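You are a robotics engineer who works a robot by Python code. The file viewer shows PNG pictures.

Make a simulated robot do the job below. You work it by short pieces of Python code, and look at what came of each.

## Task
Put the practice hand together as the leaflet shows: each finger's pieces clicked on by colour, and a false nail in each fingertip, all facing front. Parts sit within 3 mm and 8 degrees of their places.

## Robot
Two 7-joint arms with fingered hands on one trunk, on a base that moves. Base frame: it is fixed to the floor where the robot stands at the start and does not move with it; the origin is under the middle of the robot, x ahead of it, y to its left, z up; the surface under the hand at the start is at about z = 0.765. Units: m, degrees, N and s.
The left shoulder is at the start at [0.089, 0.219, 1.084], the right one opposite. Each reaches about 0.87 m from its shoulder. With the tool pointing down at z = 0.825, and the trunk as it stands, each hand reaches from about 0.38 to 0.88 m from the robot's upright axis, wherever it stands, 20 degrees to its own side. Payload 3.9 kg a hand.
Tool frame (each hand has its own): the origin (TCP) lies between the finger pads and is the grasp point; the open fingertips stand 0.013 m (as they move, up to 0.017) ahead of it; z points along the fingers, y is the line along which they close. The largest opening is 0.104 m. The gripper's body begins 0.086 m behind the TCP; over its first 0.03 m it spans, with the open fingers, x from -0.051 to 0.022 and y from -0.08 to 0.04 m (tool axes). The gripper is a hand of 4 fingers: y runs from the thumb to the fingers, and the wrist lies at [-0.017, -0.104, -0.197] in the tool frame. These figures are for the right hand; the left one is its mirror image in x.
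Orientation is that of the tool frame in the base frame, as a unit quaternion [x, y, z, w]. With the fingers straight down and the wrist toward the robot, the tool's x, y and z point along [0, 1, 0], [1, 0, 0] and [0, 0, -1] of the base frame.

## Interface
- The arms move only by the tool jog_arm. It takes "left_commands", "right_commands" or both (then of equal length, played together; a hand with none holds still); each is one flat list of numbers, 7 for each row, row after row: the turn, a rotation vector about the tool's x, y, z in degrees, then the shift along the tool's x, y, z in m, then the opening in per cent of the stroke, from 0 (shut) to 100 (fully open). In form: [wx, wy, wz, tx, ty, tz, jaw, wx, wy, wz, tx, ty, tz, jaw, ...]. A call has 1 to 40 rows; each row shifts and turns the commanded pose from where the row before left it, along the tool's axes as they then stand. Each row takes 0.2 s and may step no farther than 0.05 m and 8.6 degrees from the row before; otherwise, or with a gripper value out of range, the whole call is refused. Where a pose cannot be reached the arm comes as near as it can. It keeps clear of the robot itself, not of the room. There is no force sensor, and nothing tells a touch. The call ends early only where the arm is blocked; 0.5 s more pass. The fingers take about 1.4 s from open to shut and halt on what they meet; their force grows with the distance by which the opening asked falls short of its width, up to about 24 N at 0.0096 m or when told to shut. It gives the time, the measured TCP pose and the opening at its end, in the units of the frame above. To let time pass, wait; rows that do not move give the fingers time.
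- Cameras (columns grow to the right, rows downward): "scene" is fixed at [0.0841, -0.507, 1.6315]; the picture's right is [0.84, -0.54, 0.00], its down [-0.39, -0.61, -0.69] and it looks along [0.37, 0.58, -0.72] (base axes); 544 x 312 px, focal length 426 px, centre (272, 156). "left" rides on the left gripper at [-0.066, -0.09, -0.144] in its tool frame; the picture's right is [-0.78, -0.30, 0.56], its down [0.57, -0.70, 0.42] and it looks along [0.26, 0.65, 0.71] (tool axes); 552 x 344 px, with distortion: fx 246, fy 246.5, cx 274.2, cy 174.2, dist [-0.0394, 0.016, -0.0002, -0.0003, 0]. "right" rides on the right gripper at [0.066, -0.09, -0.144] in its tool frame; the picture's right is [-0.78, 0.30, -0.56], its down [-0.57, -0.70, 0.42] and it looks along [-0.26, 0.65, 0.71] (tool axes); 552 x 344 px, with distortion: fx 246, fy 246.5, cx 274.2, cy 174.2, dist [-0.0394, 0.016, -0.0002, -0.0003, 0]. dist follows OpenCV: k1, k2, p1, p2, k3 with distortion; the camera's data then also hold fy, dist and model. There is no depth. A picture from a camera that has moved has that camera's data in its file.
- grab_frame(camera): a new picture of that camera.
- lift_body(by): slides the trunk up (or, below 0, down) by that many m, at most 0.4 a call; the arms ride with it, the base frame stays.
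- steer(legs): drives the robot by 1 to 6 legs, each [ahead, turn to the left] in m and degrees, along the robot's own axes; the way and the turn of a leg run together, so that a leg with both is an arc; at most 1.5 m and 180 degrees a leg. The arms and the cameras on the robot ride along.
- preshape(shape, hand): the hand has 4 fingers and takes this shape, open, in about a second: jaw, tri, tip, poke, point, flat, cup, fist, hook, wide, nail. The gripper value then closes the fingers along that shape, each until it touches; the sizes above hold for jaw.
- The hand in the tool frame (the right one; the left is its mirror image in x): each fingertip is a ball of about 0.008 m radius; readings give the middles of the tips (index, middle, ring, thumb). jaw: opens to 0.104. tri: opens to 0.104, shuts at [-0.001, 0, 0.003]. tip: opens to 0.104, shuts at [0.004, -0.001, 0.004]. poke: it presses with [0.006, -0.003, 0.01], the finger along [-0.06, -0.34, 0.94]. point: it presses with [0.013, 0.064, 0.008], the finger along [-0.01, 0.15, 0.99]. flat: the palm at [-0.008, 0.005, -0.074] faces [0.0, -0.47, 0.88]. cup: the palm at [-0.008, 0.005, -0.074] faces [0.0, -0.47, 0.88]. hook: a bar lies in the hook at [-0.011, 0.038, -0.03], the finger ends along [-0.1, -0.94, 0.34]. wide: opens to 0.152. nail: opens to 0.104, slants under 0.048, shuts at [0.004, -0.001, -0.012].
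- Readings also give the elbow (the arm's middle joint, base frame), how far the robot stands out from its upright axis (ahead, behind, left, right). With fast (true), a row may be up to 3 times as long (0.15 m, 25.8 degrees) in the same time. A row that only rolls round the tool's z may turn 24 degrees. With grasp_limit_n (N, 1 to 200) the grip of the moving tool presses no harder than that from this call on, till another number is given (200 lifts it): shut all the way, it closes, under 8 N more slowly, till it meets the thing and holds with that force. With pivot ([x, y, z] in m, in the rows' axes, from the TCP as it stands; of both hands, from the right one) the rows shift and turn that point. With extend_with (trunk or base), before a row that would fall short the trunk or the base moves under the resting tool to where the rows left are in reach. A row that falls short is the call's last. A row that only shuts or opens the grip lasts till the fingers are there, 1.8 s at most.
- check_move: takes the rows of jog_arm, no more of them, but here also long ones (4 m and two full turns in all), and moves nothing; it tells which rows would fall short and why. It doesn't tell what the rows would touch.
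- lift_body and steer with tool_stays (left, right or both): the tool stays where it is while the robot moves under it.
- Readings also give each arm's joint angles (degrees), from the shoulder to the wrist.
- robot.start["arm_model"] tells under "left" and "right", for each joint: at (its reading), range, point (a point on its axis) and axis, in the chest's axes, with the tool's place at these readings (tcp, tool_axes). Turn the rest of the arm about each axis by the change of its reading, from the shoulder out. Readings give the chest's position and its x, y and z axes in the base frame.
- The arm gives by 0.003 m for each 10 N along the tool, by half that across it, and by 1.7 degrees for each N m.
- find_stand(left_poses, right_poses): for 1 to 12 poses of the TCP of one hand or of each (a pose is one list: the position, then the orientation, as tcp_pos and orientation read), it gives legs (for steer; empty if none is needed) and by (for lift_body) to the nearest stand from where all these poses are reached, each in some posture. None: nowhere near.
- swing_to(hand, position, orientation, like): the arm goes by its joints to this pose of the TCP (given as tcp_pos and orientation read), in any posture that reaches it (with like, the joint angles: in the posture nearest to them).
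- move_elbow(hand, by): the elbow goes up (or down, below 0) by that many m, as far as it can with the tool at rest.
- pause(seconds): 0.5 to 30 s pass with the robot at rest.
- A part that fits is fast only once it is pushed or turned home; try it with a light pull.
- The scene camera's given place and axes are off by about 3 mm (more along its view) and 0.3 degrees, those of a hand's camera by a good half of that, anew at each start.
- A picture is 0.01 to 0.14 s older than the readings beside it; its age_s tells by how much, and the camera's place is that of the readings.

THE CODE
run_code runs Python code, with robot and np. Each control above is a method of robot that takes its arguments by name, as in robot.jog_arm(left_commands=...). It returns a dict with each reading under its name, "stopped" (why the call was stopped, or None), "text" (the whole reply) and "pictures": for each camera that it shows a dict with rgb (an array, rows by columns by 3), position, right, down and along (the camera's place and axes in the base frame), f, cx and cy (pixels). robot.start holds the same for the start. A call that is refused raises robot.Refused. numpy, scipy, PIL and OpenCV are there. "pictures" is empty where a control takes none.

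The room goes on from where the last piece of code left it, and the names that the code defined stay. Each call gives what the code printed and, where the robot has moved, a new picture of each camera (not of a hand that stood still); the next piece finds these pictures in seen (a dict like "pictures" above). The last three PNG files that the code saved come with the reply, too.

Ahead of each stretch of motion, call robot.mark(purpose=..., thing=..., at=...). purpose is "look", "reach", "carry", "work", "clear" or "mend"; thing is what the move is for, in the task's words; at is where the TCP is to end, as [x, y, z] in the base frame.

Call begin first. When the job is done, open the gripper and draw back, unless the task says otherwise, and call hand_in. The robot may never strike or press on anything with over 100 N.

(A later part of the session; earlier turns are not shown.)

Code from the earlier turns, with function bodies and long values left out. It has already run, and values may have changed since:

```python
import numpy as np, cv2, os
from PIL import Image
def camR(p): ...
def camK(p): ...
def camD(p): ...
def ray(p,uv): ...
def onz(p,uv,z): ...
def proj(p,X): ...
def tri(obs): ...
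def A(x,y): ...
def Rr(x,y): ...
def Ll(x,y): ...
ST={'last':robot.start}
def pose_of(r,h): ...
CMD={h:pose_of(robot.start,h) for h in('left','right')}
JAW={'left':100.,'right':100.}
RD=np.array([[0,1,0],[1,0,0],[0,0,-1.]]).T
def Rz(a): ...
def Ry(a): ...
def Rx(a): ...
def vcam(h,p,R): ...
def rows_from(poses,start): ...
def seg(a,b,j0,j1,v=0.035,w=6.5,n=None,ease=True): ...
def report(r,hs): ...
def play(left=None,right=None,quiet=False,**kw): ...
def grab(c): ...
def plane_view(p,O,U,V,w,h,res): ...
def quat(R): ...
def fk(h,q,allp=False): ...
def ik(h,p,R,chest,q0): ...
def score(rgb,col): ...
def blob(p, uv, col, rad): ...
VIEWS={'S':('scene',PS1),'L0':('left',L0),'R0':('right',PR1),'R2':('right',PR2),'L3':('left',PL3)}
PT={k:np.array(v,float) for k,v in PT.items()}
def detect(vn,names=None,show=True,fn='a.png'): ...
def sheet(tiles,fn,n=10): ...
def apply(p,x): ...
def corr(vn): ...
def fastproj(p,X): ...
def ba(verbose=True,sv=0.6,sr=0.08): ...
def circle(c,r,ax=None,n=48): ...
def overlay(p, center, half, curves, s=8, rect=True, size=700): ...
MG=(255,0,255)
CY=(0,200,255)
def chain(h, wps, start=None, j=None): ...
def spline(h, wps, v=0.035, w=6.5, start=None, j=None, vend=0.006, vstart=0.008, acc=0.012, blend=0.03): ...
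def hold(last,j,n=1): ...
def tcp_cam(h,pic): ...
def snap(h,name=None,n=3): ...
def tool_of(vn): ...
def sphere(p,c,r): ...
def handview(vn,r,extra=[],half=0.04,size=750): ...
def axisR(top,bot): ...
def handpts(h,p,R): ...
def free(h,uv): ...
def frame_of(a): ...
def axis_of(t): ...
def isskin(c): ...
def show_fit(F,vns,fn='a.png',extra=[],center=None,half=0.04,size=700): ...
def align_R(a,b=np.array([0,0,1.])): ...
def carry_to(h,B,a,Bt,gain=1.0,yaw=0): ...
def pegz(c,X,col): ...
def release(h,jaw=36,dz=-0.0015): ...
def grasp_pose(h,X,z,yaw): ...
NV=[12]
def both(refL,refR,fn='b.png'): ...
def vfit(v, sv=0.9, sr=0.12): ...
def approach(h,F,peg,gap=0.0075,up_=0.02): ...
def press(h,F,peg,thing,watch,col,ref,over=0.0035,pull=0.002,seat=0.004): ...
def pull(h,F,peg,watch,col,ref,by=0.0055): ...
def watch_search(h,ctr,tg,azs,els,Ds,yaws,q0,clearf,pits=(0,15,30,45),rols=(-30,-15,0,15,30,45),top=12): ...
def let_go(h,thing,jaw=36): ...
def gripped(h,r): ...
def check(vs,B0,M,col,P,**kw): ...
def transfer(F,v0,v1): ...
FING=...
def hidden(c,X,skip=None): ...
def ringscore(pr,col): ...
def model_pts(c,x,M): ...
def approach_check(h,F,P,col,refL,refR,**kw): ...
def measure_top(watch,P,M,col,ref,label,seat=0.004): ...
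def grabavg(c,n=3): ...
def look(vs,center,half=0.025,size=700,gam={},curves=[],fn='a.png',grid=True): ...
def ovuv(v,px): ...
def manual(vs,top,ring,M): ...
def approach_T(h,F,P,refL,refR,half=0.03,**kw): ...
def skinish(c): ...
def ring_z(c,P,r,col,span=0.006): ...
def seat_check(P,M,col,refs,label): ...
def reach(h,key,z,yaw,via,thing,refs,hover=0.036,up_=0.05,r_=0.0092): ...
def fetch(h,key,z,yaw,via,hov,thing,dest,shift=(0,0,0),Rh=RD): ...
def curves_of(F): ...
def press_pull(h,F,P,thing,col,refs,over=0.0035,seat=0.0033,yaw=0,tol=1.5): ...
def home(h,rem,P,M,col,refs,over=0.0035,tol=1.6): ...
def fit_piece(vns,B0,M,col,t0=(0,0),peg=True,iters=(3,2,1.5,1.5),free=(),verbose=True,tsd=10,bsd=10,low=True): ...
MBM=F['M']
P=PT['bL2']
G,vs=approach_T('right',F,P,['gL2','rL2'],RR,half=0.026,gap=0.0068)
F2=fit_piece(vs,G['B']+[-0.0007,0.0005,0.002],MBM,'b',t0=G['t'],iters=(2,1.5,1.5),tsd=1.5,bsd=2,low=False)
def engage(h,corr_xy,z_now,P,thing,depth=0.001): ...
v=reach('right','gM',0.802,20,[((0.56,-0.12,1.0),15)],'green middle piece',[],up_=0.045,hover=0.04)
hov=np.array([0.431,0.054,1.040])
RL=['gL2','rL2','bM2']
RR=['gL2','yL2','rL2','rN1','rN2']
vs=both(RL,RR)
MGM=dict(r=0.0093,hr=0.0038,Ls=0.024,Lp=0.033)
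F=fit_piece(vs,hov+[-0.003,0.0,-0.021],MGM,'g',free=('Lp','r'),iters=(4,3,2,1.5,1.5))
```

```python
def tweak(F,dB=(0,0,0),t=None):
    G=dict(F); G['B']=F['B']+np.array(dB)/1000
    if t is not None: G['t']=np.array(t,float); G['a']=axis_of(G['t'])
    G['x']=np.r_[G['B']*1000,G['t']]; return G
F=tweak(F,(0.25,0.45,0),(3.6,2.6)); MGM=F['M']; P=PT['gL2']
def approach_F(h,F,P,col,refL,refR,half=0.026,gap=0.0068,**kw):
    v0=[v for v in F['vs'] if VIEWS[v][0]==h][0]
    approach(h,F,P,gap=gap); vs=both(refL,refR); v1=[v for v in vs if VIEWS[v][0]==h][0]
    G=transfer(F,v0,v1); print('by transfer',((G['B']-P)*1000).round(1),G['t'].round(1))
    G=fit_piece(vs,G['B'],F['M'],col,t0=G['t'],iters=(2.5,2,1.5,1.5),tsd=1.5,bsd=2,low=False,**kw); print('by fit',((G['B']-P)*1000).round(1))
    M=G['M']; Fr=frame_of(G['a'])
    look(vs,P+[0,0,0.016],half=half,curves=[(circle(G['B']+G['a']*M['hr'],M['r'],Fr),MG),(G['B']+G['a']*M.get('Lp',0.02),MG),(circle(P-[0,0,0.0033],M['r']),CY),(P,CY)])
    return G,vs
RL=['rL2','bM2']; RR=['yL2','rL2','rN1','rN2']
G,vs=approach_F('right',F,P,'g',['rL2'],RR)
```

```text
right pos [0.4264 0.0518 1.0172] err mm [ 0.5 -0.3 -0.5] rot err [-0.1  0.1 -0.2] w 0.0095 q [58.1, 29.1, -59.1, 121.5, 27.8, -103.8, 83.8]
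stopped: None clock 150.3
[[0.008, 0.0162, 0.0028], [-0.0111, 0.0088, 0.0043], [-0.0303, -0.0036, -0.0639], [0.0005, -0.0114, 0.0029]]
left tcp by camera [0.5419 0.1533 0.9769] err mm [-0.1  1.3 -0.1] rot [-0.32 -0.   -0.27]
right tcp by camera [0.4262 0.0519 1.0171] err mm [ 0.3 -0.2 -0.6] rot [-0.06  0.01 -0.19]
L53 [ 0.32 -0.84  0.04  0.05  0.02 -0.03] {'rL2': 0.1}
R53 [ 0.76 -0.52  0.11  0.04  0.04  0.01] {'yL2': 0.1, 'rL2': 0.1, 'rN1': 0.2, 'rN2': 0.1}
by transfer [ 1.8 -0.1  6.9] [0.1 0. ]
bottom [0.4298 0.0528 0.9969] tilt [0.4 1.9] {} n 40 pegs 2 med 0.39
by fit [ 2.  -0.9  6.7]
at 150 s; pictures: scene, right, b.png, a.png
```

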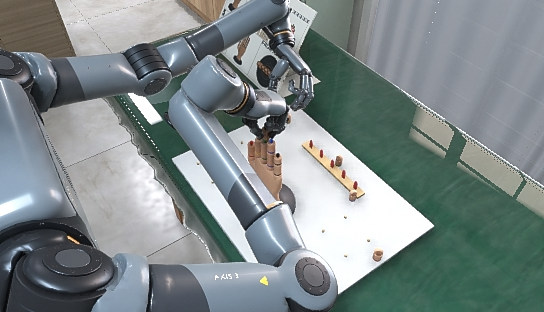

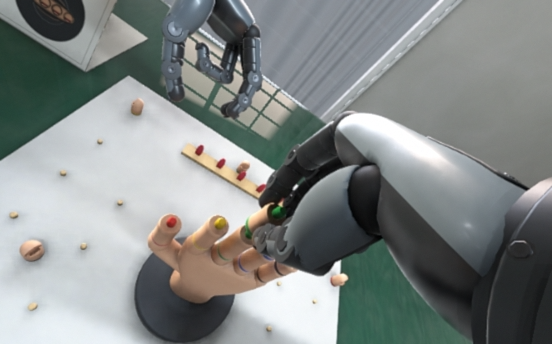

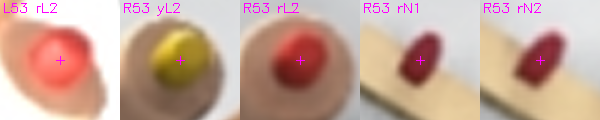

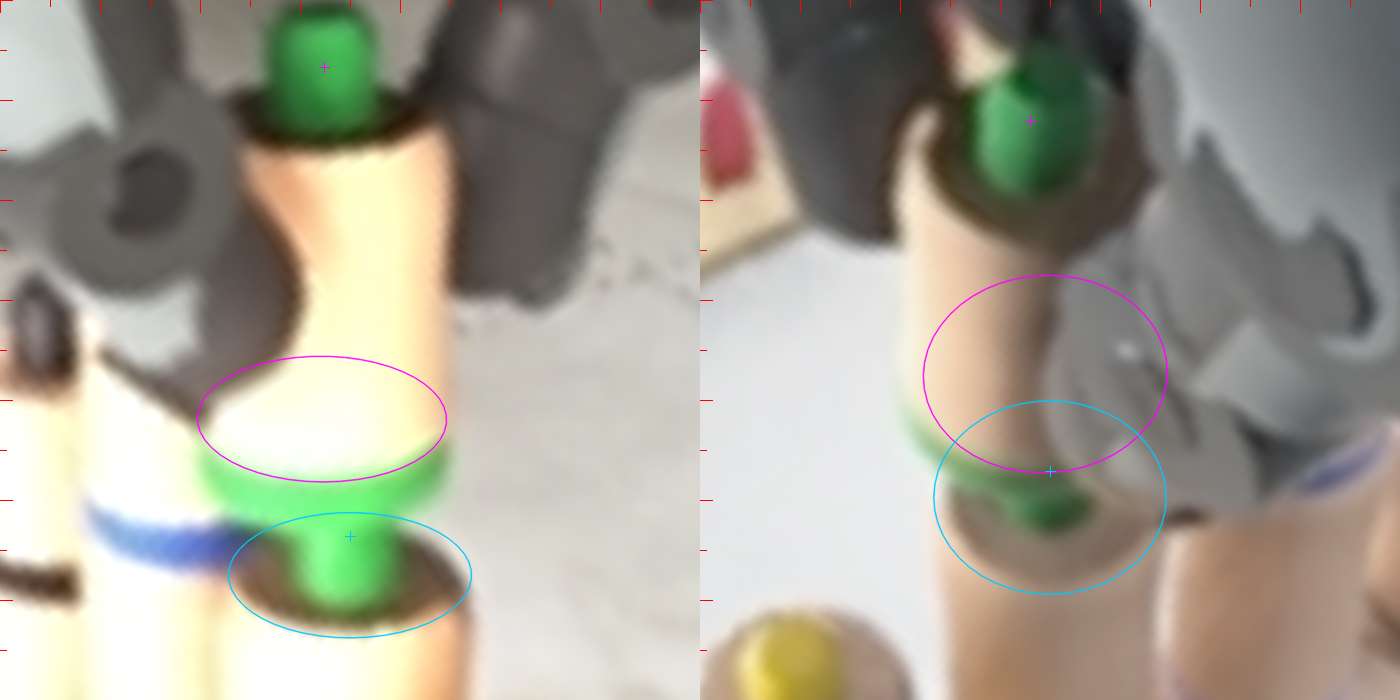

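```python
if engage('right',(-0.0018,0.0),G['B'][2]+0.0003,P,'green middle piece',depth=0.0008):
    ok=home('right',0.0038,P,MGM,'g',(['rL2'],RR))
else:
    vs=both(['rL2'],RR); look(vs,P+[0,0,0.014],half=0.026,curves=[(P,CY)])
```

```text
right pos [0.4247 0.0519 1.0151] err mm [ 0.6 -0.2  3.6] rot err [ 0.1 -0.4 -0.2] w 0.01 q [57.6, 29.2, -59.5, 121.9, 26.9, -103.6, 84.0]
stopped: None clock 151.6
give mm 4.0 before -0.5
left tcp by camera [0.5407 0.152  0.9785] err mm [-1.3  0.   1.5] rot [-0.26 -0.16 -0.22]
right tcp by camera [0.4241 0.0512 1.0159] err mm [-0.1 -0.9  4.4] rot [ 0.02 -0.48 -0.22]
L54 [-0.16  0.24  0.01 -0.02 -0.01  0.01] {'rL2': 0.0}
R54 [ 0.15 -0.73  0.24  0.04  0.01  0.  ] {'yL2': 0.1, 'rL2': 0.0, 'rN1': 0.1, 'rN2': 0.1}
at 152 s; pictures: scene, b.png, a.png
```

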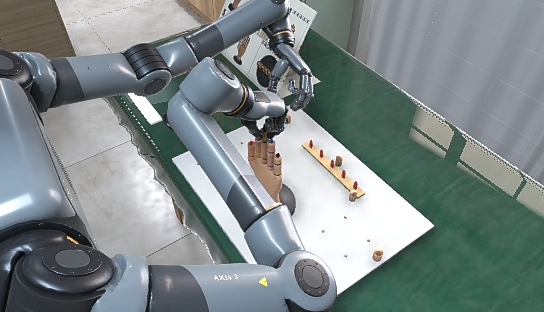

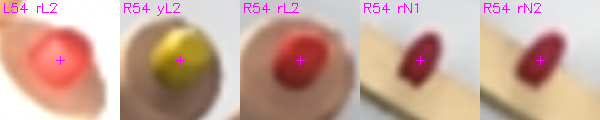

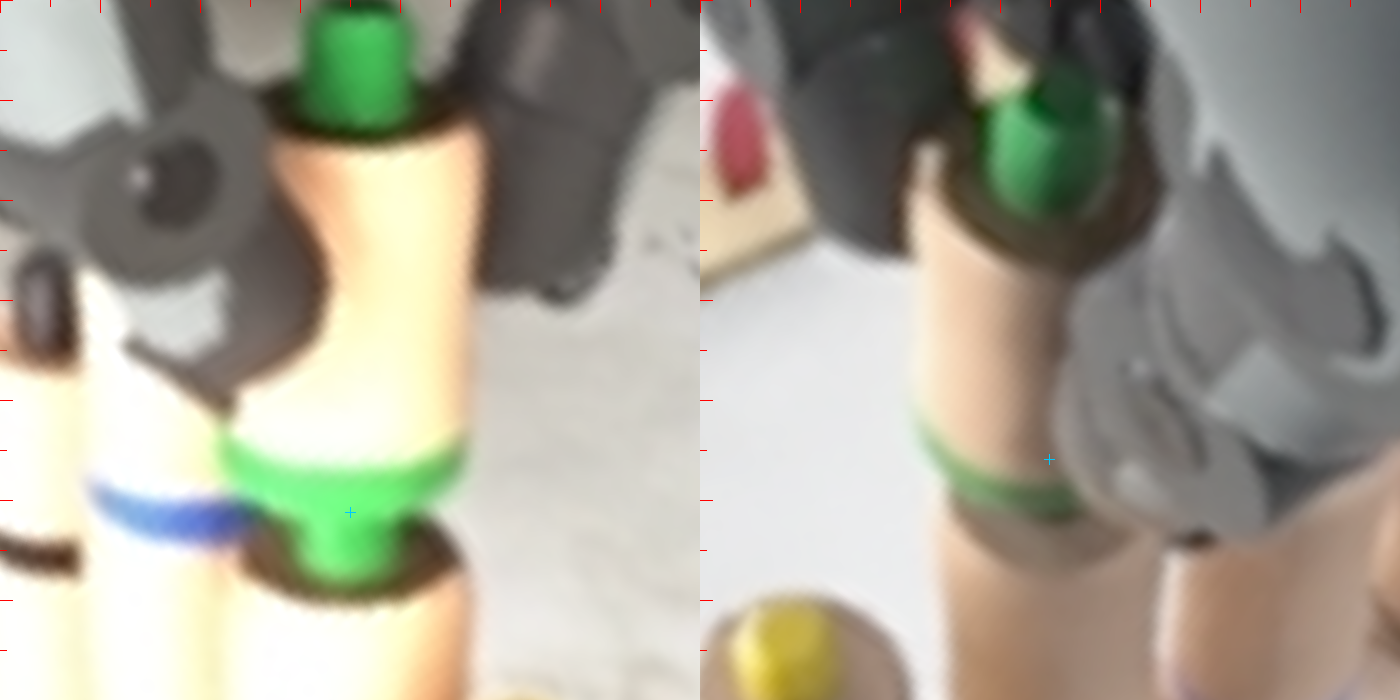

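```python
p,R=CMD['right']; robot.mark(purpose='mend',thing='green middle piece',at=p.tolist())
p1=p+[0,0,0.0045]; p2=p1+[-0.0002,-0.0007,0]; p3=p2-[0,0,0.0045]
r=play(right=[(p+[0,0,0.0025],R,0),(p1,R,0),(p2,R,0),(p2,R,0)]+seg((p2,R),(p3,R),0,0,n=3,ease=False))
e=0.5*(r['right_tcp_pos'][2]+tcp_cam('right',grab('right'))[0][2])-p3[2]; print('give',e)
if e<0.0018:
    robot.mark(purpose='work',thing='green middle piece',at=(p3-[0,0,0.004]).tolist())
    ok=home('right',0.0036,P,MGM,'g',(['rL2'],RR))
else:
    vs=both(['rL2'],RR); look(vs,P+[0,0,0.014],half=0.026,curves=[(P,CY)])
```

```text
right pos [0.425  0.0516 1.0156] err mm [1.1 0.2 4.1] rot err [ 0.1 -0.4 -0.2] w 0.0104 q [57.5, 29.3, -59.3, 122.1, 27.0, -103.8, 83.9]
stopped: None clock 153.0
give 0.004744128097286637
left tcp by camera [0.5409 0.1522 0.9784] err mm [-1.1  0.2  1.4] rot [-0.28 -0.16 -0.21]
right tcp by camera [0.4251 0.0511 1.0168] err mm [ 1.1 -0.3  5.3] rot [ 0.05 -0.33 -0.19]
L55 [-0.11  0.3  -0.03 -0.02 -0.01  0.01] {'rL2': 0.0}
R55 [-0.    0.88 -0.19 -0.04  0.   -0.01] {'yL2': 0.0, 'rL2': 0.0, 'rN1': 0.2, 'rN2': 0.2}
at 153 s; pictures: scene, b.png, a.png
```

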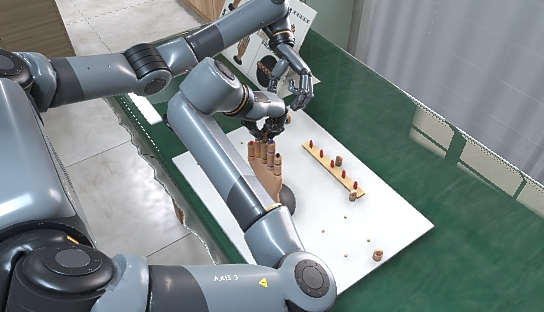

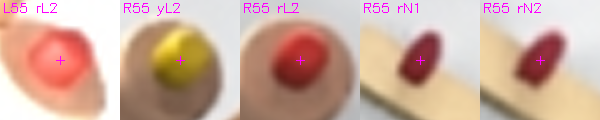

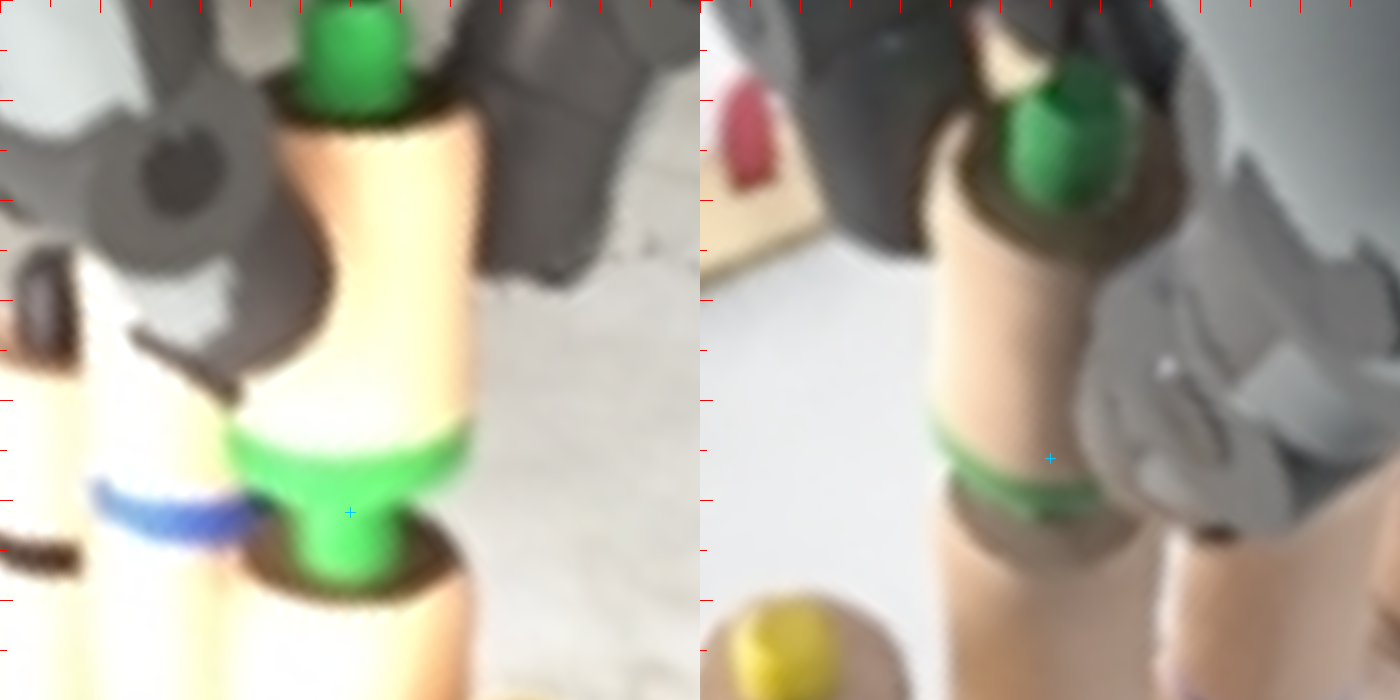

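```python
for vv in(('L54','R54'),('L55','R55')):
    Fx=fit_piece(vv,P+[0,0,0.005],MGM,'g',iters=(2.5,2,1.5,1.5),tsd=3,bsd=2,low=False); print(((Fx['B']-P)*1000).round(1))
p,R=CMD['right']; p1=p+[0,0,0.0062]; p2=p1+[0.0006,0.0016,0]
r=play(right=[(p+[0,0,0.003],R,0),(p1,R,0),(p2,R,0)]); print(r['right_fingertips'])
vs=both(['rL2'],RR)
G=fit_piece(vs,P+[0,0,0.0068],MGM,'g',iters=(2.5,2,1.5,1.5),tsd=3,bsd=2,low=False); print(((G['B']-P)*1000).round(1))
look(vs,P+[0,0,0.014],half=0.026,curves=[(P,CY),(circle(G['B']+G['a']*0.0038,0.0093,frame_of(G['a'])),MG)])
```

```text
bottom [0.4284 0.0529 0.9954] tilt [-1.9  3.1] {} n 40 pegs 2 med 0.4
[ 0.6 -0.8  5.3]
bottom [0.427  0.0517 0.9956] tilt [0.1 2.5] {} n 40 pegs 2 med 0.53
[-0.8 -2.   5.5]
right pos [0.4255 0.052  1.0166] err mm [ 1.  -1.  -1.1] rot err [-0.2  0.2 -0.3] w 0.0101 q [57.8, 28.9, -59.1, 121.6, 27.6, -104.2, 83.7]
stopped: None clock 153.9
[[0.008, 0.0162, 0.0028], [-0.0115, 0.0083, 0.0043], [-0.0303, -0.0036, -0.0639], [0.0006, -0.012, 0.0016]]
left tcp by camera [0.5409 0.1528 0.9793] err mm [-1.1  0.8  2.3] rot [-0.31  0.04 -0.27]
right tcp by camera [0.4251 0.0524 1.017 ] err mm [ 0.6 -0.6 -0.7] rot [-0.01  0.07 -0.24]
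L56 [-0.84  0.06  0.34  0.   -0.07  0.02] {'rL2': 0.1}
R56 [ 0.78  0.33  0.11 -0.    0.06 -0.  ] {'yL2': 0.1, 'rL2': 0.0, 'rN1': 0.3, 'rN2': 0.2}
bottom [0.4278 0.0525 0.9969] tilt [0.7 1.4] {} n 40 pegs 2 med 0.51
[-0.  -1.1  6.7]
at 154 s; pictures: scene, b.png, a.png
```

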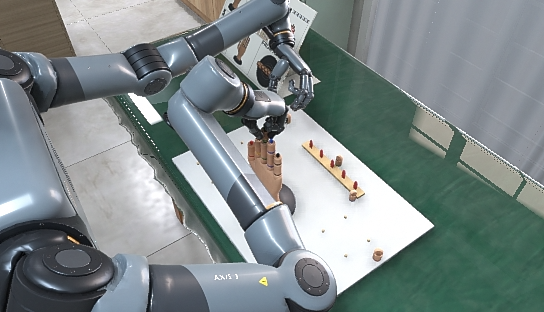

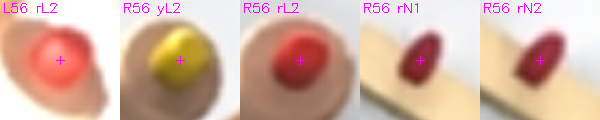

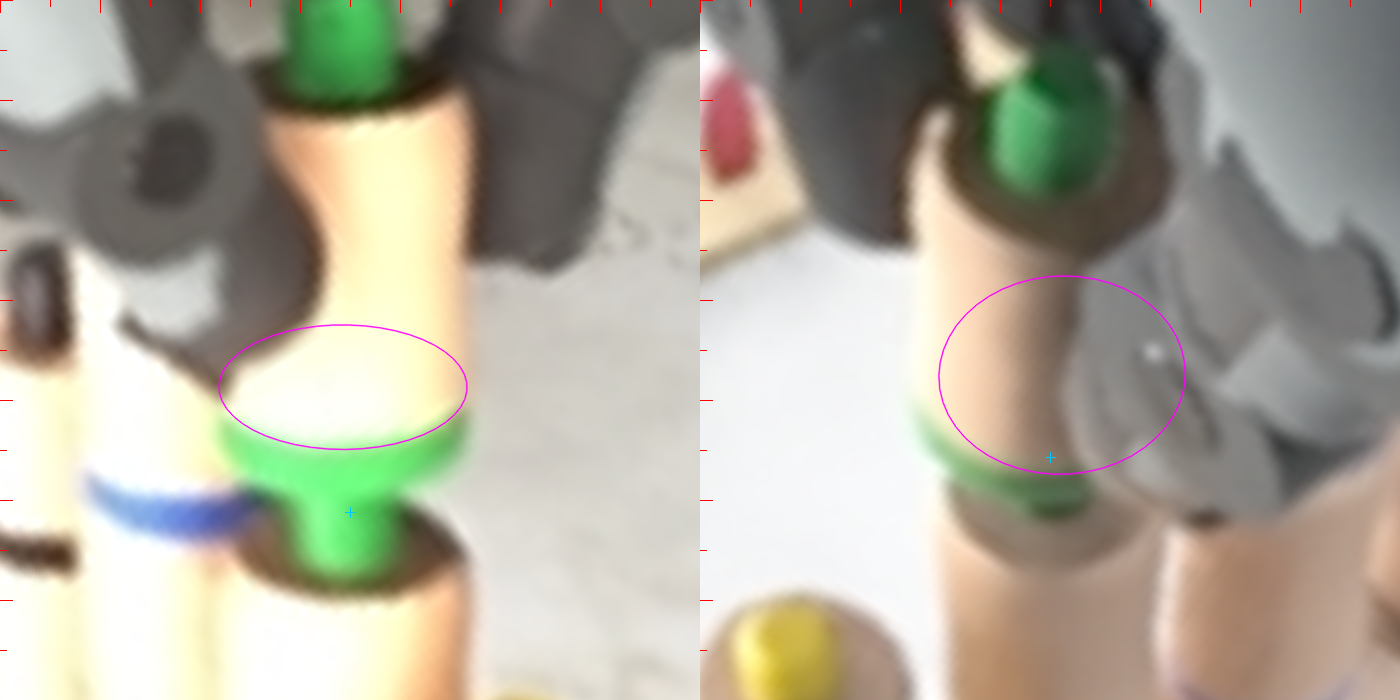

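```python
if engage('right',(0.0003,0.0012),G['B'][2],P,'green middle piece',depth=0.0015):
    ok=home('right',0.0043,P,MGM,'g',(['rL2'],RR))
else:
    vs=both(['rL2'],RR); look(vs,P+[0,0,0.014],half=0.026,curves=[(P,CY)])
    Fx=fit_piece(vs,P+[0,0,0.005],MGM,'g',iters=(2.5,2,1.5,1.5),tsd=3,bsd=2,low=False); print(((Fx['B']-P)*1000).round(1))
```

```text
right pos [0.4245 0.0544 1.0162] err mm [-0.3  0.2  3.8] rot err [ 0.  -0.3 -0.4] w 0.0108 q [57.7, 28.7, -59.4, 121.3, 26.9, -103.8, 83.9]
stopped: None clock 155.0
give mm 3.6 before -1.1
left tcp by camera [0.5411 0.152  0.979 ] err mm [-0.9  0.   2. ] rot [-0.29 -0.05 -0.15]
right tcp by camera [0.4261 0.0525 1.0158] err mm [ 1.2 -1.8  3.4] rot [ 0.04 -0.38 -0.28]
L57 [-0.14  0.57 -0.08 -0.04 -0.01  0.02] {'rL2': 0.1}
R57 [-0.53 -0.27 -0.3   0.01 -0.05  0.01] {'yL2': 0.1, 'rL2': 0.1, 'rN1': 0.0, 'rN2': 0.0}
bottom [0.4284 0.0542 0.9955] tilt [-1.2  3. ] {} n 40 pegs 2 med 0.45
[0.5 0.6 5.4]
at 155 s; pictures: scene, b.png, a.png
```

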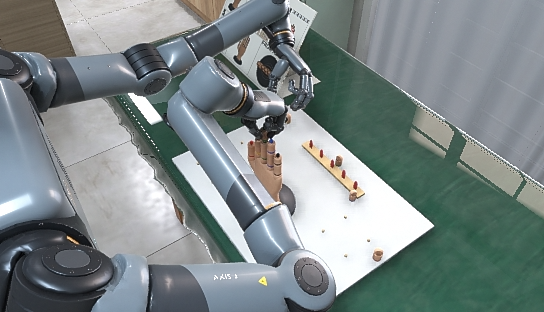

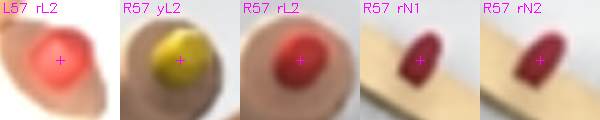

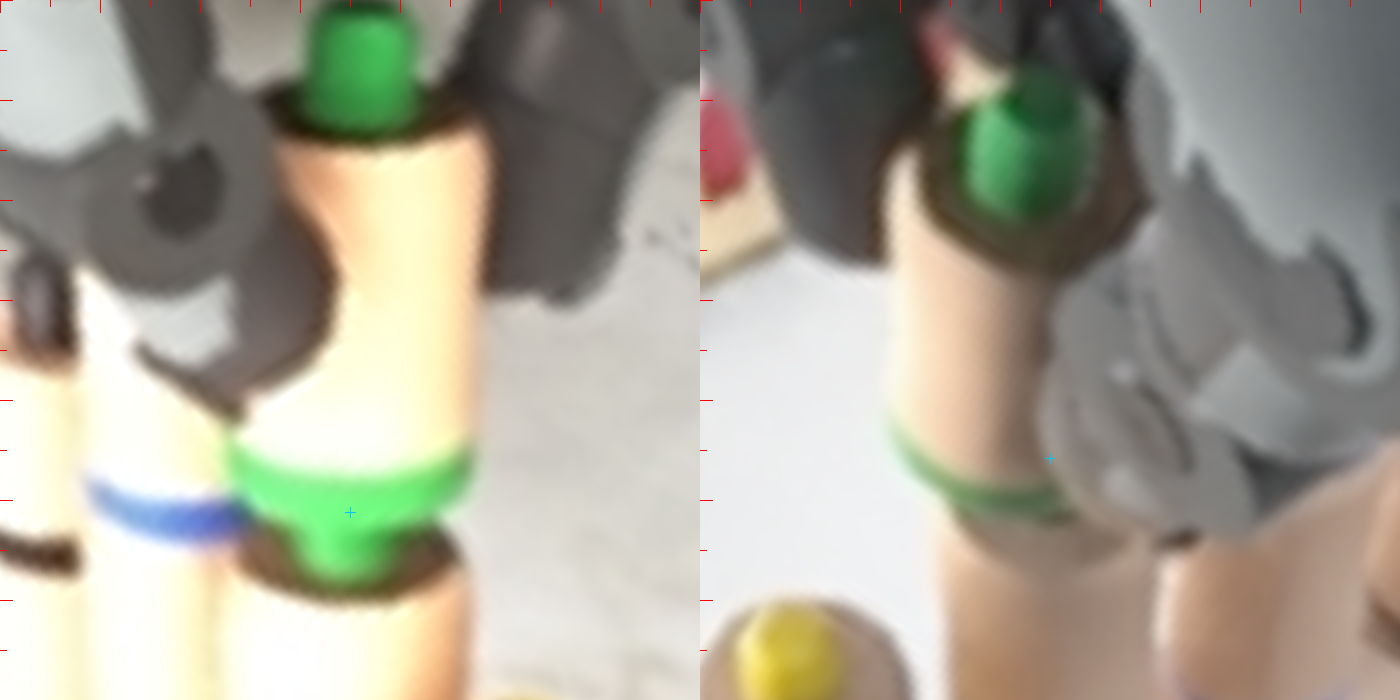

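```python
def finger_clear(h,p,R,tips,skip):
    out={}
    for nm,t in zip(('index','middle','ring','thumb'),tips):
        X=p+R@np.array(t)
        for k,(xy,r_,zt) in FING.items():
            if k==skip: continue
            d=np.linalg.norm(X[:2]-xy); body=np.hypot(max(d-r_,0),max(X[2]-zt,0)); peg=np.hypot(max(d-0.0042,0),max(X[2]-zt-0.008,0))
            cl=min(body,peg)-0.008
            if cl<0.006: out[nm+'-'+k]=round(cl*1000,1)
    return out
r=ST['last']; tips=r['right_fingertips']; p,R=pose_of(r,'right')
print('now',finger_clear('right',p,R,tips,'g'))
Bn=Fx['B']
for yw in(25,33,40):
    Q=Rz(yw); print(yw,'seated',finger_clear('right',P+Q@(p-Bn)-[0,0,0.0033],Q@R,tips,'g'))
pc,Rc=CMD['right']; Q=Rz(33); ax=np.array([0.4281,0.0537,0])
p1=pc+[0,0,0.018]; p2=ax+Q@(p1-ax); R2=Q@Rc; p3=p2-[0,0,0.0115]
robot.mark(purpose='mend',thing='green middle piece',at=p3.tolist())
path=seg((pc,Rc),(p1,Rc),0,0,n=3,ease=False)+seg((p1,Rc),(p2,R2),0,0,n=6)+seg((p2,R2),(p3,R2),0,0,n=3)
r=play(right=path); print(r['right_fingertips'])
RR=['yL2','rL2']
vs=both(['rL2'],RR+['rN1'])
G=fit_piece(vs,P+[0,0,0.0075],MGM,'g',iters=(2.5,2,1.5,1.5),tsd=3,bsd=2,low=False); print(((G['B']-P)*1000).round(1))
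look(vs,P+[0,0,0.014],half=0.028,curves=[(P,CY),(circle(G['B']+G['a']*0.0038,0.0093,frame_of(G['a'])),MG)])
```

```text
now {'middle-b': np.float64(0.2)}
25 seated {'middle-b': np.float64(0.4)}
33 seated {'middle-b': np.float64(2.0), 'thumb-b': np.float64(4.1)}
40 seated {'middle-b': np.float64(3.4), 'thumb-b': np.float64(2.1)}
right pos [0.4258 0.0505 1.0189] err mm [ 0.7 -1.9 -0. ] rot err [ 0.1 -0.   0.1] w 0.0107 q [53.4, 38.6, -52.4, 125.1, 41.3, -81.0, 51.7]
stopped: None clock 157.7
[[0.0076, 0.0154, 0.0031], [-0.0107, 0.0077, 0.0036], [-0.0303, -0.0036, -0.0639], [0.0007, -0.0118, 0.002]]
left tcp by camera [0.5423 0.1523 0.9779] err mm [0.3 0.3 0.9] rot [-0.3  -0.01 -0.32]
right tcp by camera [0.4257 0.0511 1.0194] err mm [ 0.6 -1.3  0.4] rot [-0.05 -0.04  0.23]
L58 [ 0.32  0.11 -0.19 -0.01  0.03 -0.  ] {'rL2': 0.0}
R58 [-0.29  0.   -0.06 -0.   -0.01 -0.  ] {'yL2': 0.1, 'rL2': 0.1, 'rN1': 0.2}
bottom [0.4266 0.0563 0.9993] tilt [ 0.3 -4.5] {} n 41 pegs 1 med 0.4
[-1.2  2.6  9.2]
at 158 s; pictures: scene, right, b.png, a.png
```

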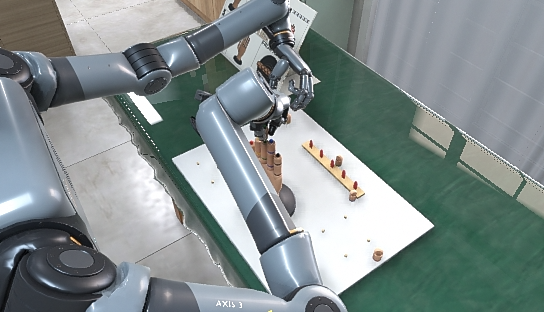

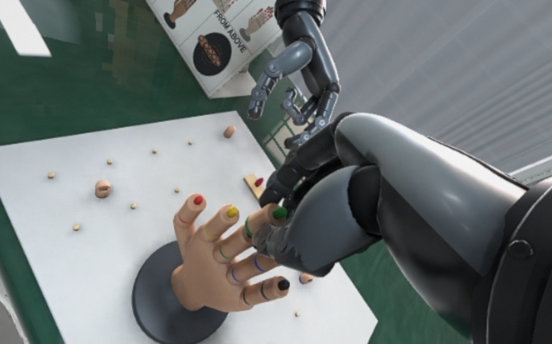

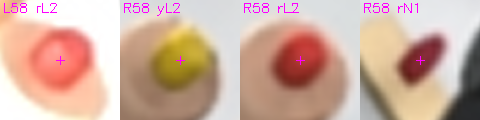

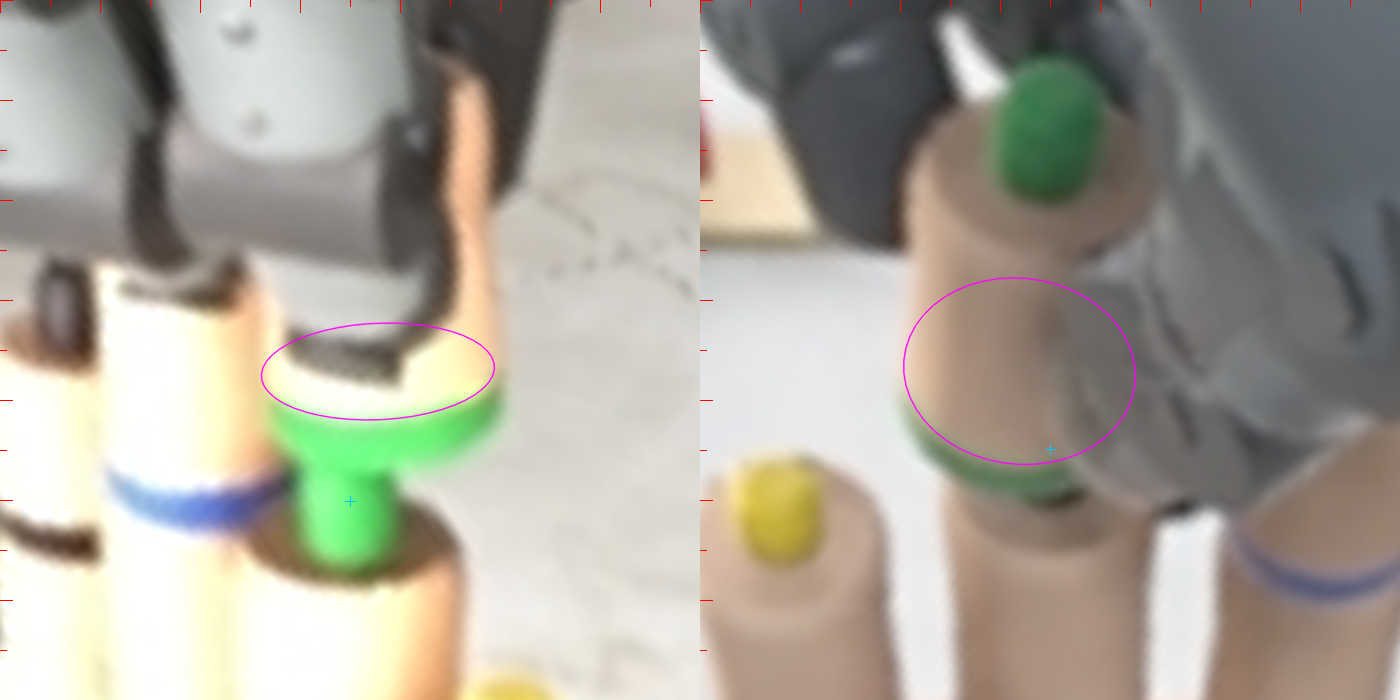

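```python
G=tweak(G,(-0.5,0.1,0))
p,R=carry_to('right',G['B'],G['a'],P+[0,0,0.007])
r=play(right=seg(CMD['right'],(p,R),0,0,n=3)); print(r['right_fingertips'])
vs=both(['rL2'],RR+['rN1'])
G=fit_piece(vs,P+[0,0,0.007],MGM,'g',iters=(2.5,2,1.5,1.5),tsd=2,bsd=2,low=False); print(((G['B']-P)*1000).round(1))
p,R=pose_of(r,'right'); print('seated',finger_clear('right',p+P-G['B']-[0,0,0.0033],R,r['right_fingertips'],'g'))
look(vs,P+[0,0,0.014],half=0.028,curves=[(P,CY),(circle(G['B']+G['a']*0.0038,0.0093,frame_of(G['a'])),MG)])
```

```text
right pos [0.4274 0.0485 1.0168] err mm [ 0.7 -2.7 -0.2] rot err [-0.  0. -0.] w 0.0107 q [56.3, 37.5, -54.2, 123.6, 41.8, -84.5, 51.0]
stopped: None clock 158.9
[[0.0076, 0.0154, 0.0031], [-0.0107, 0.0077, 0.0036], [-0.0303, -0.0036, -0.0639], [0.0007, -0.0118, 0.002]]
left tcp by camera [0.5422 0.1522 0.9779] err mm [0.2 0.2 0.9] rot [-0.29 -0.01 -0.32]
right tcp by camera [0.4269 0.0506 1.0179] err mm [ 0.1 -0.6  0.9] rot [-0.05 -0.04  0.07]
L59 [ 0.3   0.11 -0.18 -0.01  0.03 -0.  ] {'rL2': 0.0}
R59 [ 0.56  1.02  0.   -0.05  0.03 -0.02] {'yL2': 0.1, 'rL2': 0.0, 'rN1': 0.3}
bottom [0.4284 0.0527 0.9974] tilt [ 0.1 -0.1] {} n 42 pegs 1 med 0.27
[ 0.6 -0.9  7.2]
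seated {'middle-b': np.float64(0.7), 'thumb-b': np.float64(0.9)}
at 159 s; pictures: scene, right, b.png, a.png
```

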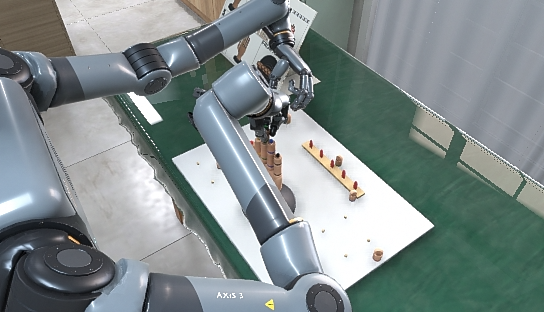

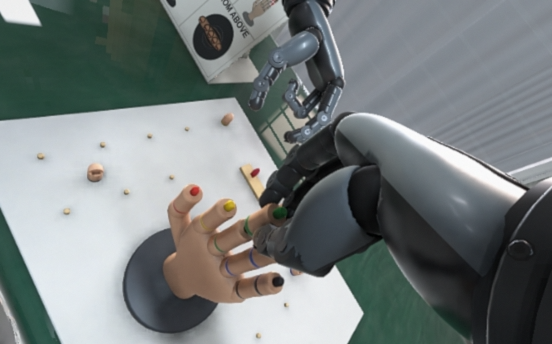

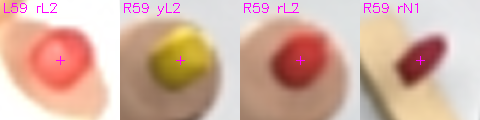

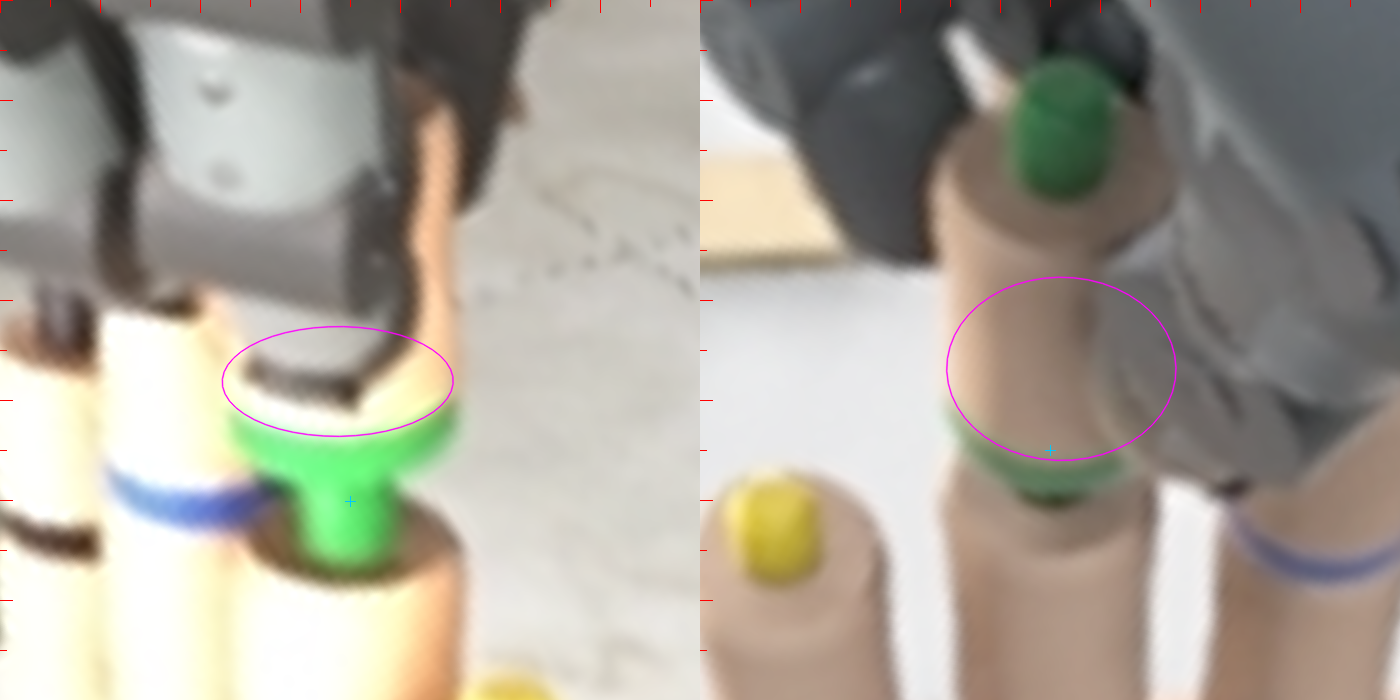

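```python
if engage('right',(0.0001,0.0008),G['B'][2],P,'green middle piece',depth=0.0012):
    ok=home('right',0.0040,P,MGM,'g',(['rL2'],RR+['rN1']))
else:
    vs=both(['rL2'],RR); look(vs,P+[0,0,0.014],half=0.026,curves=[(P,CY)])
```

```text
right pos [0.4267 0.0503 1.0108] err mm [-0.1 -1.7 -0.2] rot err [-0.   0.   0.1] w 0.0105 q [55.8, 37.4, -54.8, 123.4, 41.0, -83.9, 51.1]
stopped: None clock 160.2
give mm -0.1 before -0.2
right pos [0.427  0.0511 1.0076] err mm [ 0.2 -0.9  4.1] rot err [-0.  -0.2  0.1] w 0.0106 q [55.3, 37.3, -55.3, 123.3, 40.0, -83.4, 51.2]
stopped: None clock 161.1
[[0.0076, 0.0154, 0.0031], [-0.0107, 0.0077, 0.0036], [-0.0303, -0.0036, -0.0639], [0.0007, -0.0118, 0.002]]
pressed L60 ring off (mm) 0.85 band 3.6 n 25
pressed R60 ring off (mm) 0.7 band 4.5 n 19
right pos [0.4272 0.0497 1.0079] err mm [ 0.4 -2.3 -1.8] rot err [-0.2  0.4  0. ] w 0.0101 q [55.7, 37.1, -55.1, 123.1, 40.7, -83.9, 51.1]
stopped: None clock 161.8
pulled L61 ring off (mm) 0.55 band 3.6 n 21
pulled R61 ring off (mm) 1.05 band 4.4 n 19
holds
at 162 s; pictures: scene, right, b.png, a.png
```

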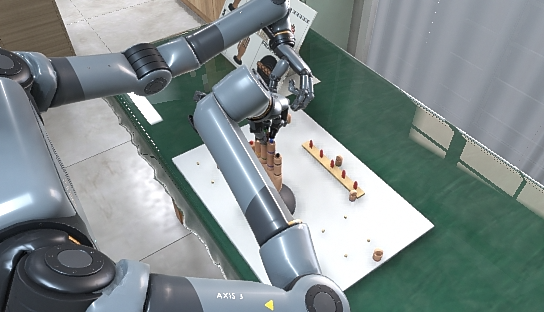

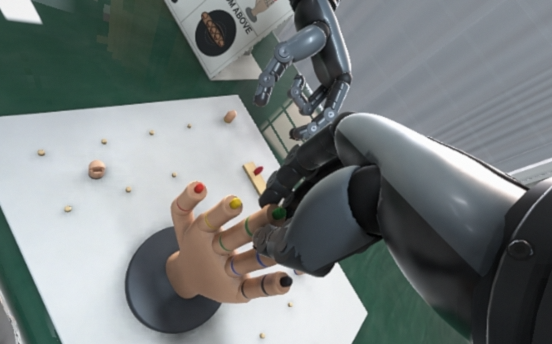

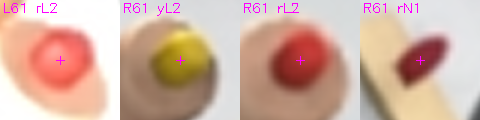

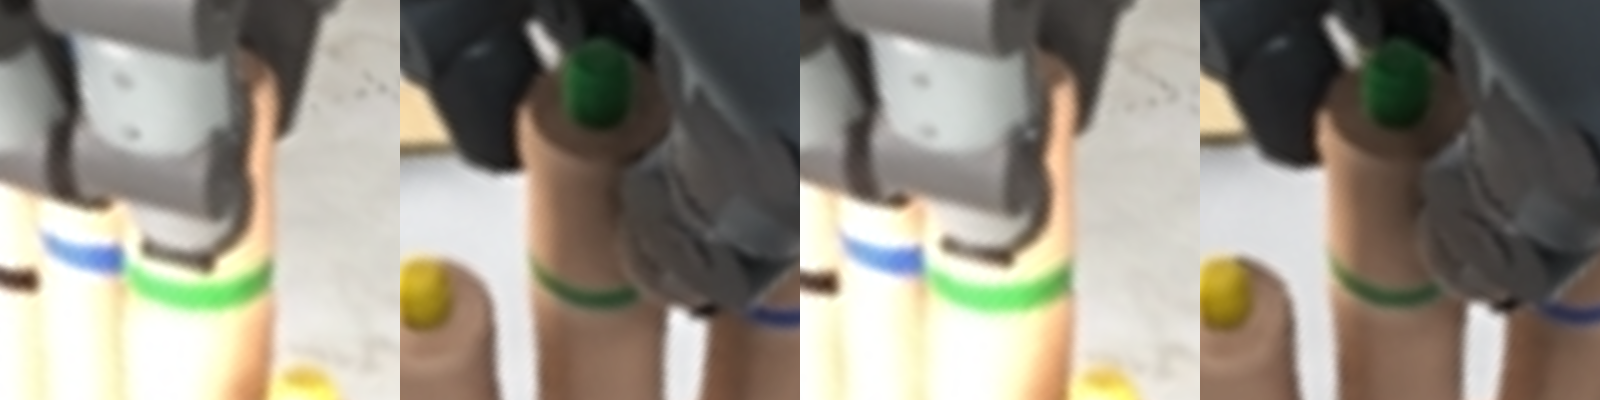

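```python
PT['gM2']=PT['gL2']+[0,0,MGM['Lp']-0.0028]; FING['g']=(PT['gH'][:2],0.0096,PT['gM2'][2]-0.004)
let_go('right','green middle piece')
g=np.array([PT['yM'][0],PT['yM'][1],0.799]); p,R=CMD['right']
robot.mark(purpose='reach',thing='yellow middle piece',at=g.tolist())
path=spline('right',[(p+[0,0,0.045],R,36),(np.array([0.41,-0.10,1.04]),Rz(15)@RD,50),(g+[0,-0.004,0.045],RD,70)])
chk=robot.check_move(right_commands=rows_from(path+[(g,RD,42)],CMD['right']))['text']; print(chk)
if 'every row' in chk:
    r=play(right=path)
    r=robot.preshape(shape='tip',hand='right'); ST['last']=r; JAW['right']=100; print(r['right_fingertips'],r['right_width'])
    NV[0]+=1; v='R%d'%NV[0]; snap('right',v); T=detect(v,['rN5','rN4','yM']); sheet(T,'b.png',len(T))
    ba(False,sv=0.9,sr=0.12); X=PT['yM']; print(X)
    q,R=tool_of(v); print('in tool',R.T@(X-q))
    look([v],X-[0,0,0.01],half=0.03,curves=[(circle(X-[0,0,0.004],0.009),MG),(circle([X[0],X[1],0.7795],0.009),MG)],gam={v:1})
```

```text
every row is in reach
right fingertips at the last pose, as now bent (base frame): [[0.406, -0.163, 0.795], [0.405, -0.183, 0.795], [0.372, -0.202, 0.853], [0.351, -0.172, 0.796]]
right pos [ 0.3797 -0.1773  0.8443] err mm [ 0.8 -2.7  0.3] rot err [0.3 0.2 0.2] w 0.0716 q [12.9, 63.8, -49.3, 134.5, 12.8, -70.8, 71.5]
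stopped: None clock 167.3
[[0.012, 0.0581, 0.0026], [-0.0102, -0.0048, -0.044], [-0.0299, -0.0075, -0.0541], [-0.0005, -0.0598, 0.0011]] 0.0946
right tcp by camera [ 0.3805 -0.1765  0.8447] err mm [ 1.6 -1.9  0.7] rot [ 0.29 -0.    0.22]
[ 0.3788 -0.1707  0.8067]
in tool [ 0.0055 -0.0011  0.0378]
at 169 s; pictures: scene, right, b.png, a.png
```

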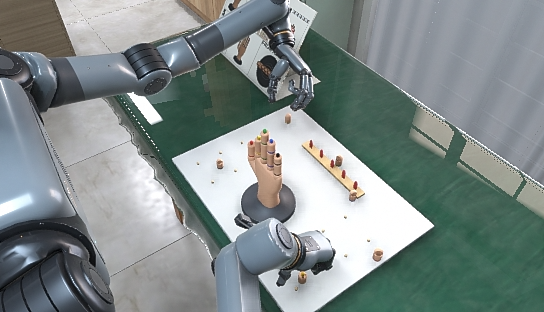

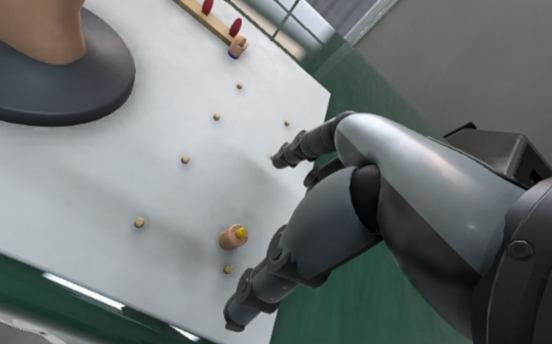

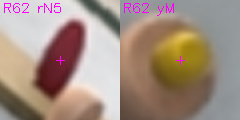

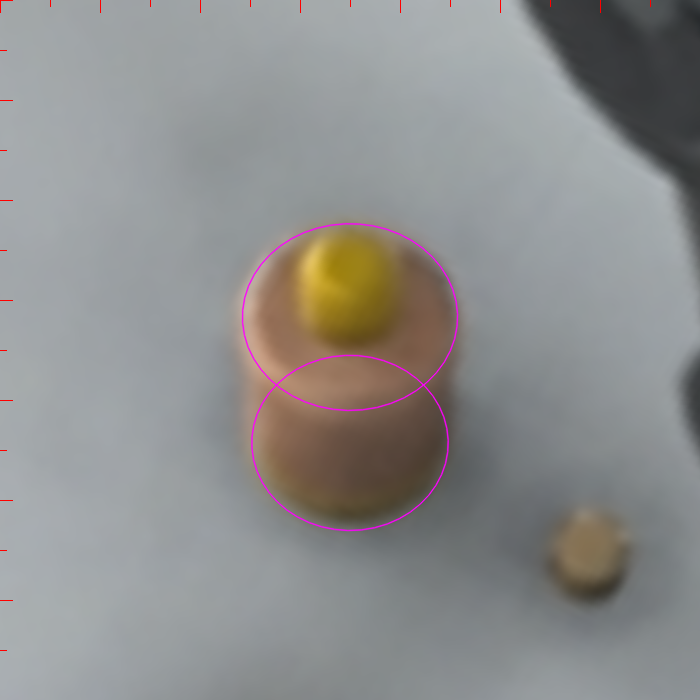

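```python
X=PT['yM']; g=np.array([X[0]+0.0005,X[1]-0.004+0.0018,0.7985])
r=play(right=spline('right',[(g+[0,0,0.022],RD,45),(g,RD,33)],v=0.012,blend=0.01)+[(g,RD,33)]); print(r['right_fingertips'])
NV[0]+=1; v='R%d'%NV[0]; snap('right',v); T=detect(v,['rN5','yM']); vfit(v)
q,R=tool_of(v); print('in tool',R.T@(X-q))
Image.fromarray(handview(v,r,[(circle(X-[0,0,0.004],0.009),MG)],half=0.04,size=700)).save('a.png')
```

```text
right pos [ 0.3798 -0.1728  0.7996] err mm [0.5 0.1 1.1] rot err [0.3 0.2 0.2] w 0.036 q [10.8, 59.8, -52.9, 128.1, 6.5, -66.4, 72.1]
stopped: None clock 172.6
[[0.0096, 0.0212, 0.0026], [-0.0115, -0.0028, -0.0466], [-0.0299, -0.0075, -0.0541], [0.0, -0.0267, 0.0031]]
right tcp by camera [ 0.3799 -0.1738  0.7981] err mm [ 0.6 -1.  -0.4] rot [0.31 0.   0.26]
R63 [ 0.28  0.21 -0.04 -0.01  0.01 -0.  ] {'yM': 0.0}
in tool [ 0.0036 -0.001  -0.0085]
at 173 s; pictures: scene, right, a.png
```

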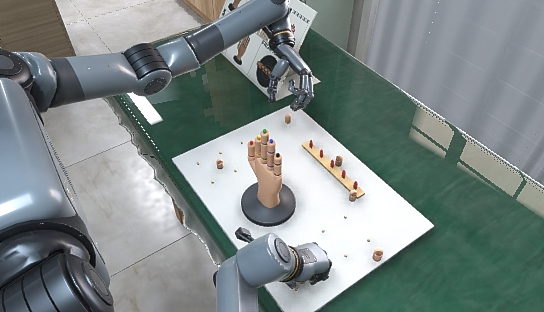

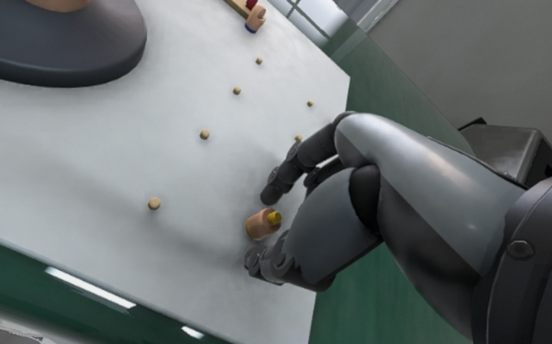

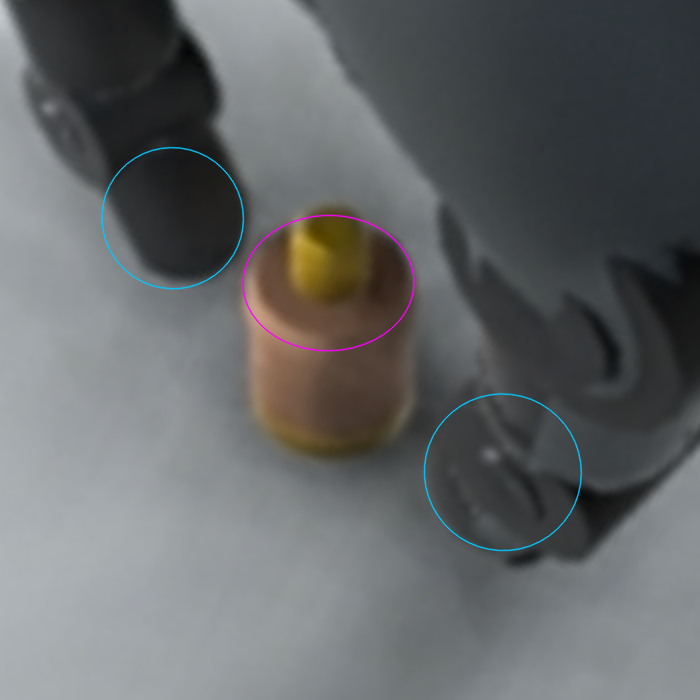

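```python
g=CMD['right'][0]+[0.001,0,0]
r=play(right=[(g,RD,33),(g,RD,0)],grasp_limit_n=14); print(r['right_fingertips']); assert gripped('right',r)
hov=np.array([0.432,0.083,1.020])
robot.mark(purpose='carry',thing='yellow middle piece',at=[0.428,0.074,0.995])
path=spline('right',[(g+[0,0,0.06],RD,0),(np.array([0.42,-0.07,1.055]),RD,0),(np.array([0.432,0.083,1.055]),RD,0),(hov,RD,0)],vstart=0.004,acc=0.008,blend=0.025)
print(min(x[0][2] for x in path if -0.03<x[0][1]<0.078))
chk=robot.check_move(right_commands=rows_from(path,CMD['right']))['text']; assert 'every row' in chk,chk
r=play(right=path); print(r['right_fingertips'])
vs=both(['rL2','gM2','bM2'],['yL2','rL2','rN1'])
MYM=dict(r=0.009,hr=0.0038,Ls=0.020,Lp=0.0275)
F=fit_piece(vs,hov+[-0.002,0.004,-0.019],MYM,'y',free=('Lp','r'),iters=(4,3,2,1.5,1.5))
show_fit(F,vs,half=0.03,size=700,extra=[(PT['yL2'],CY)])
```

```text
right pos [ 0.3805 -0.1744  0.7977] err mm [ 0.2 -1.5 -0.8] rot err [0.2 0.2 0.2] w 0.0157 q [10.9, 59.7, -52.9, 127.9, 6.5, -66.3, 72.1]
stopped: None clock 174.5
[[0.0084, 0.0111, 0.003], [-0.0109, -0.0041, -0.0512], [-0.03, -0.007, -0.0591], [-0.0025, -0.0167, 0.0021]]
1.055
right pos [0.4342 0.0812 1.0179] err mm [ 2.2 -1.8 -2.1] rot err [0.2 0.2 0.2] w 0.0155 q [69.7, 28.2, -64.7, 114.6, 39.6, -101.0, 88.7]
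stopped: None clock 178.9
[[0.0085, 0.0119, 0.0033], [-0.0111, -0.002, -0.0584], [-0.0298, -0.0042, -0.0643], [0.0003, -0.016, 0.002]]
left tcp by camera [0.5411 0.1522 0.9785] err mm [-0.9  0.2  1.5] rot [-0.27 -0.06 -0.18]
right tcp by camera [0.4322 0.0818 1.0198] err mm [ 0.2 -1.2 -0.2] rot [0.16 0.02 0.22]
L64 [-0.3   0.21  0.3  -0.03 -0.03 -0.03] {'rL2': 0.1, 'gM2': 2.5}
R64 [ 0.73 -1.24 -0.15  0.04  0.   -0.02] {'yL2': 0.6, 'rL2': 0.4, 'rN1': 0.2}
code45:23: RuntimeWarning: invalid value encountered in sqrt
  n=v*k+sg*s*np.sqrt(1-k*k)
bottom [0.4309 0.0855 1.0026] tilt [0.7 2.9] {'Lp': 0.0271, 'r': 0.007} n 62 pegs 2 med 1.35
at 179 s; pictures: scene, right, b.png, a.png
```

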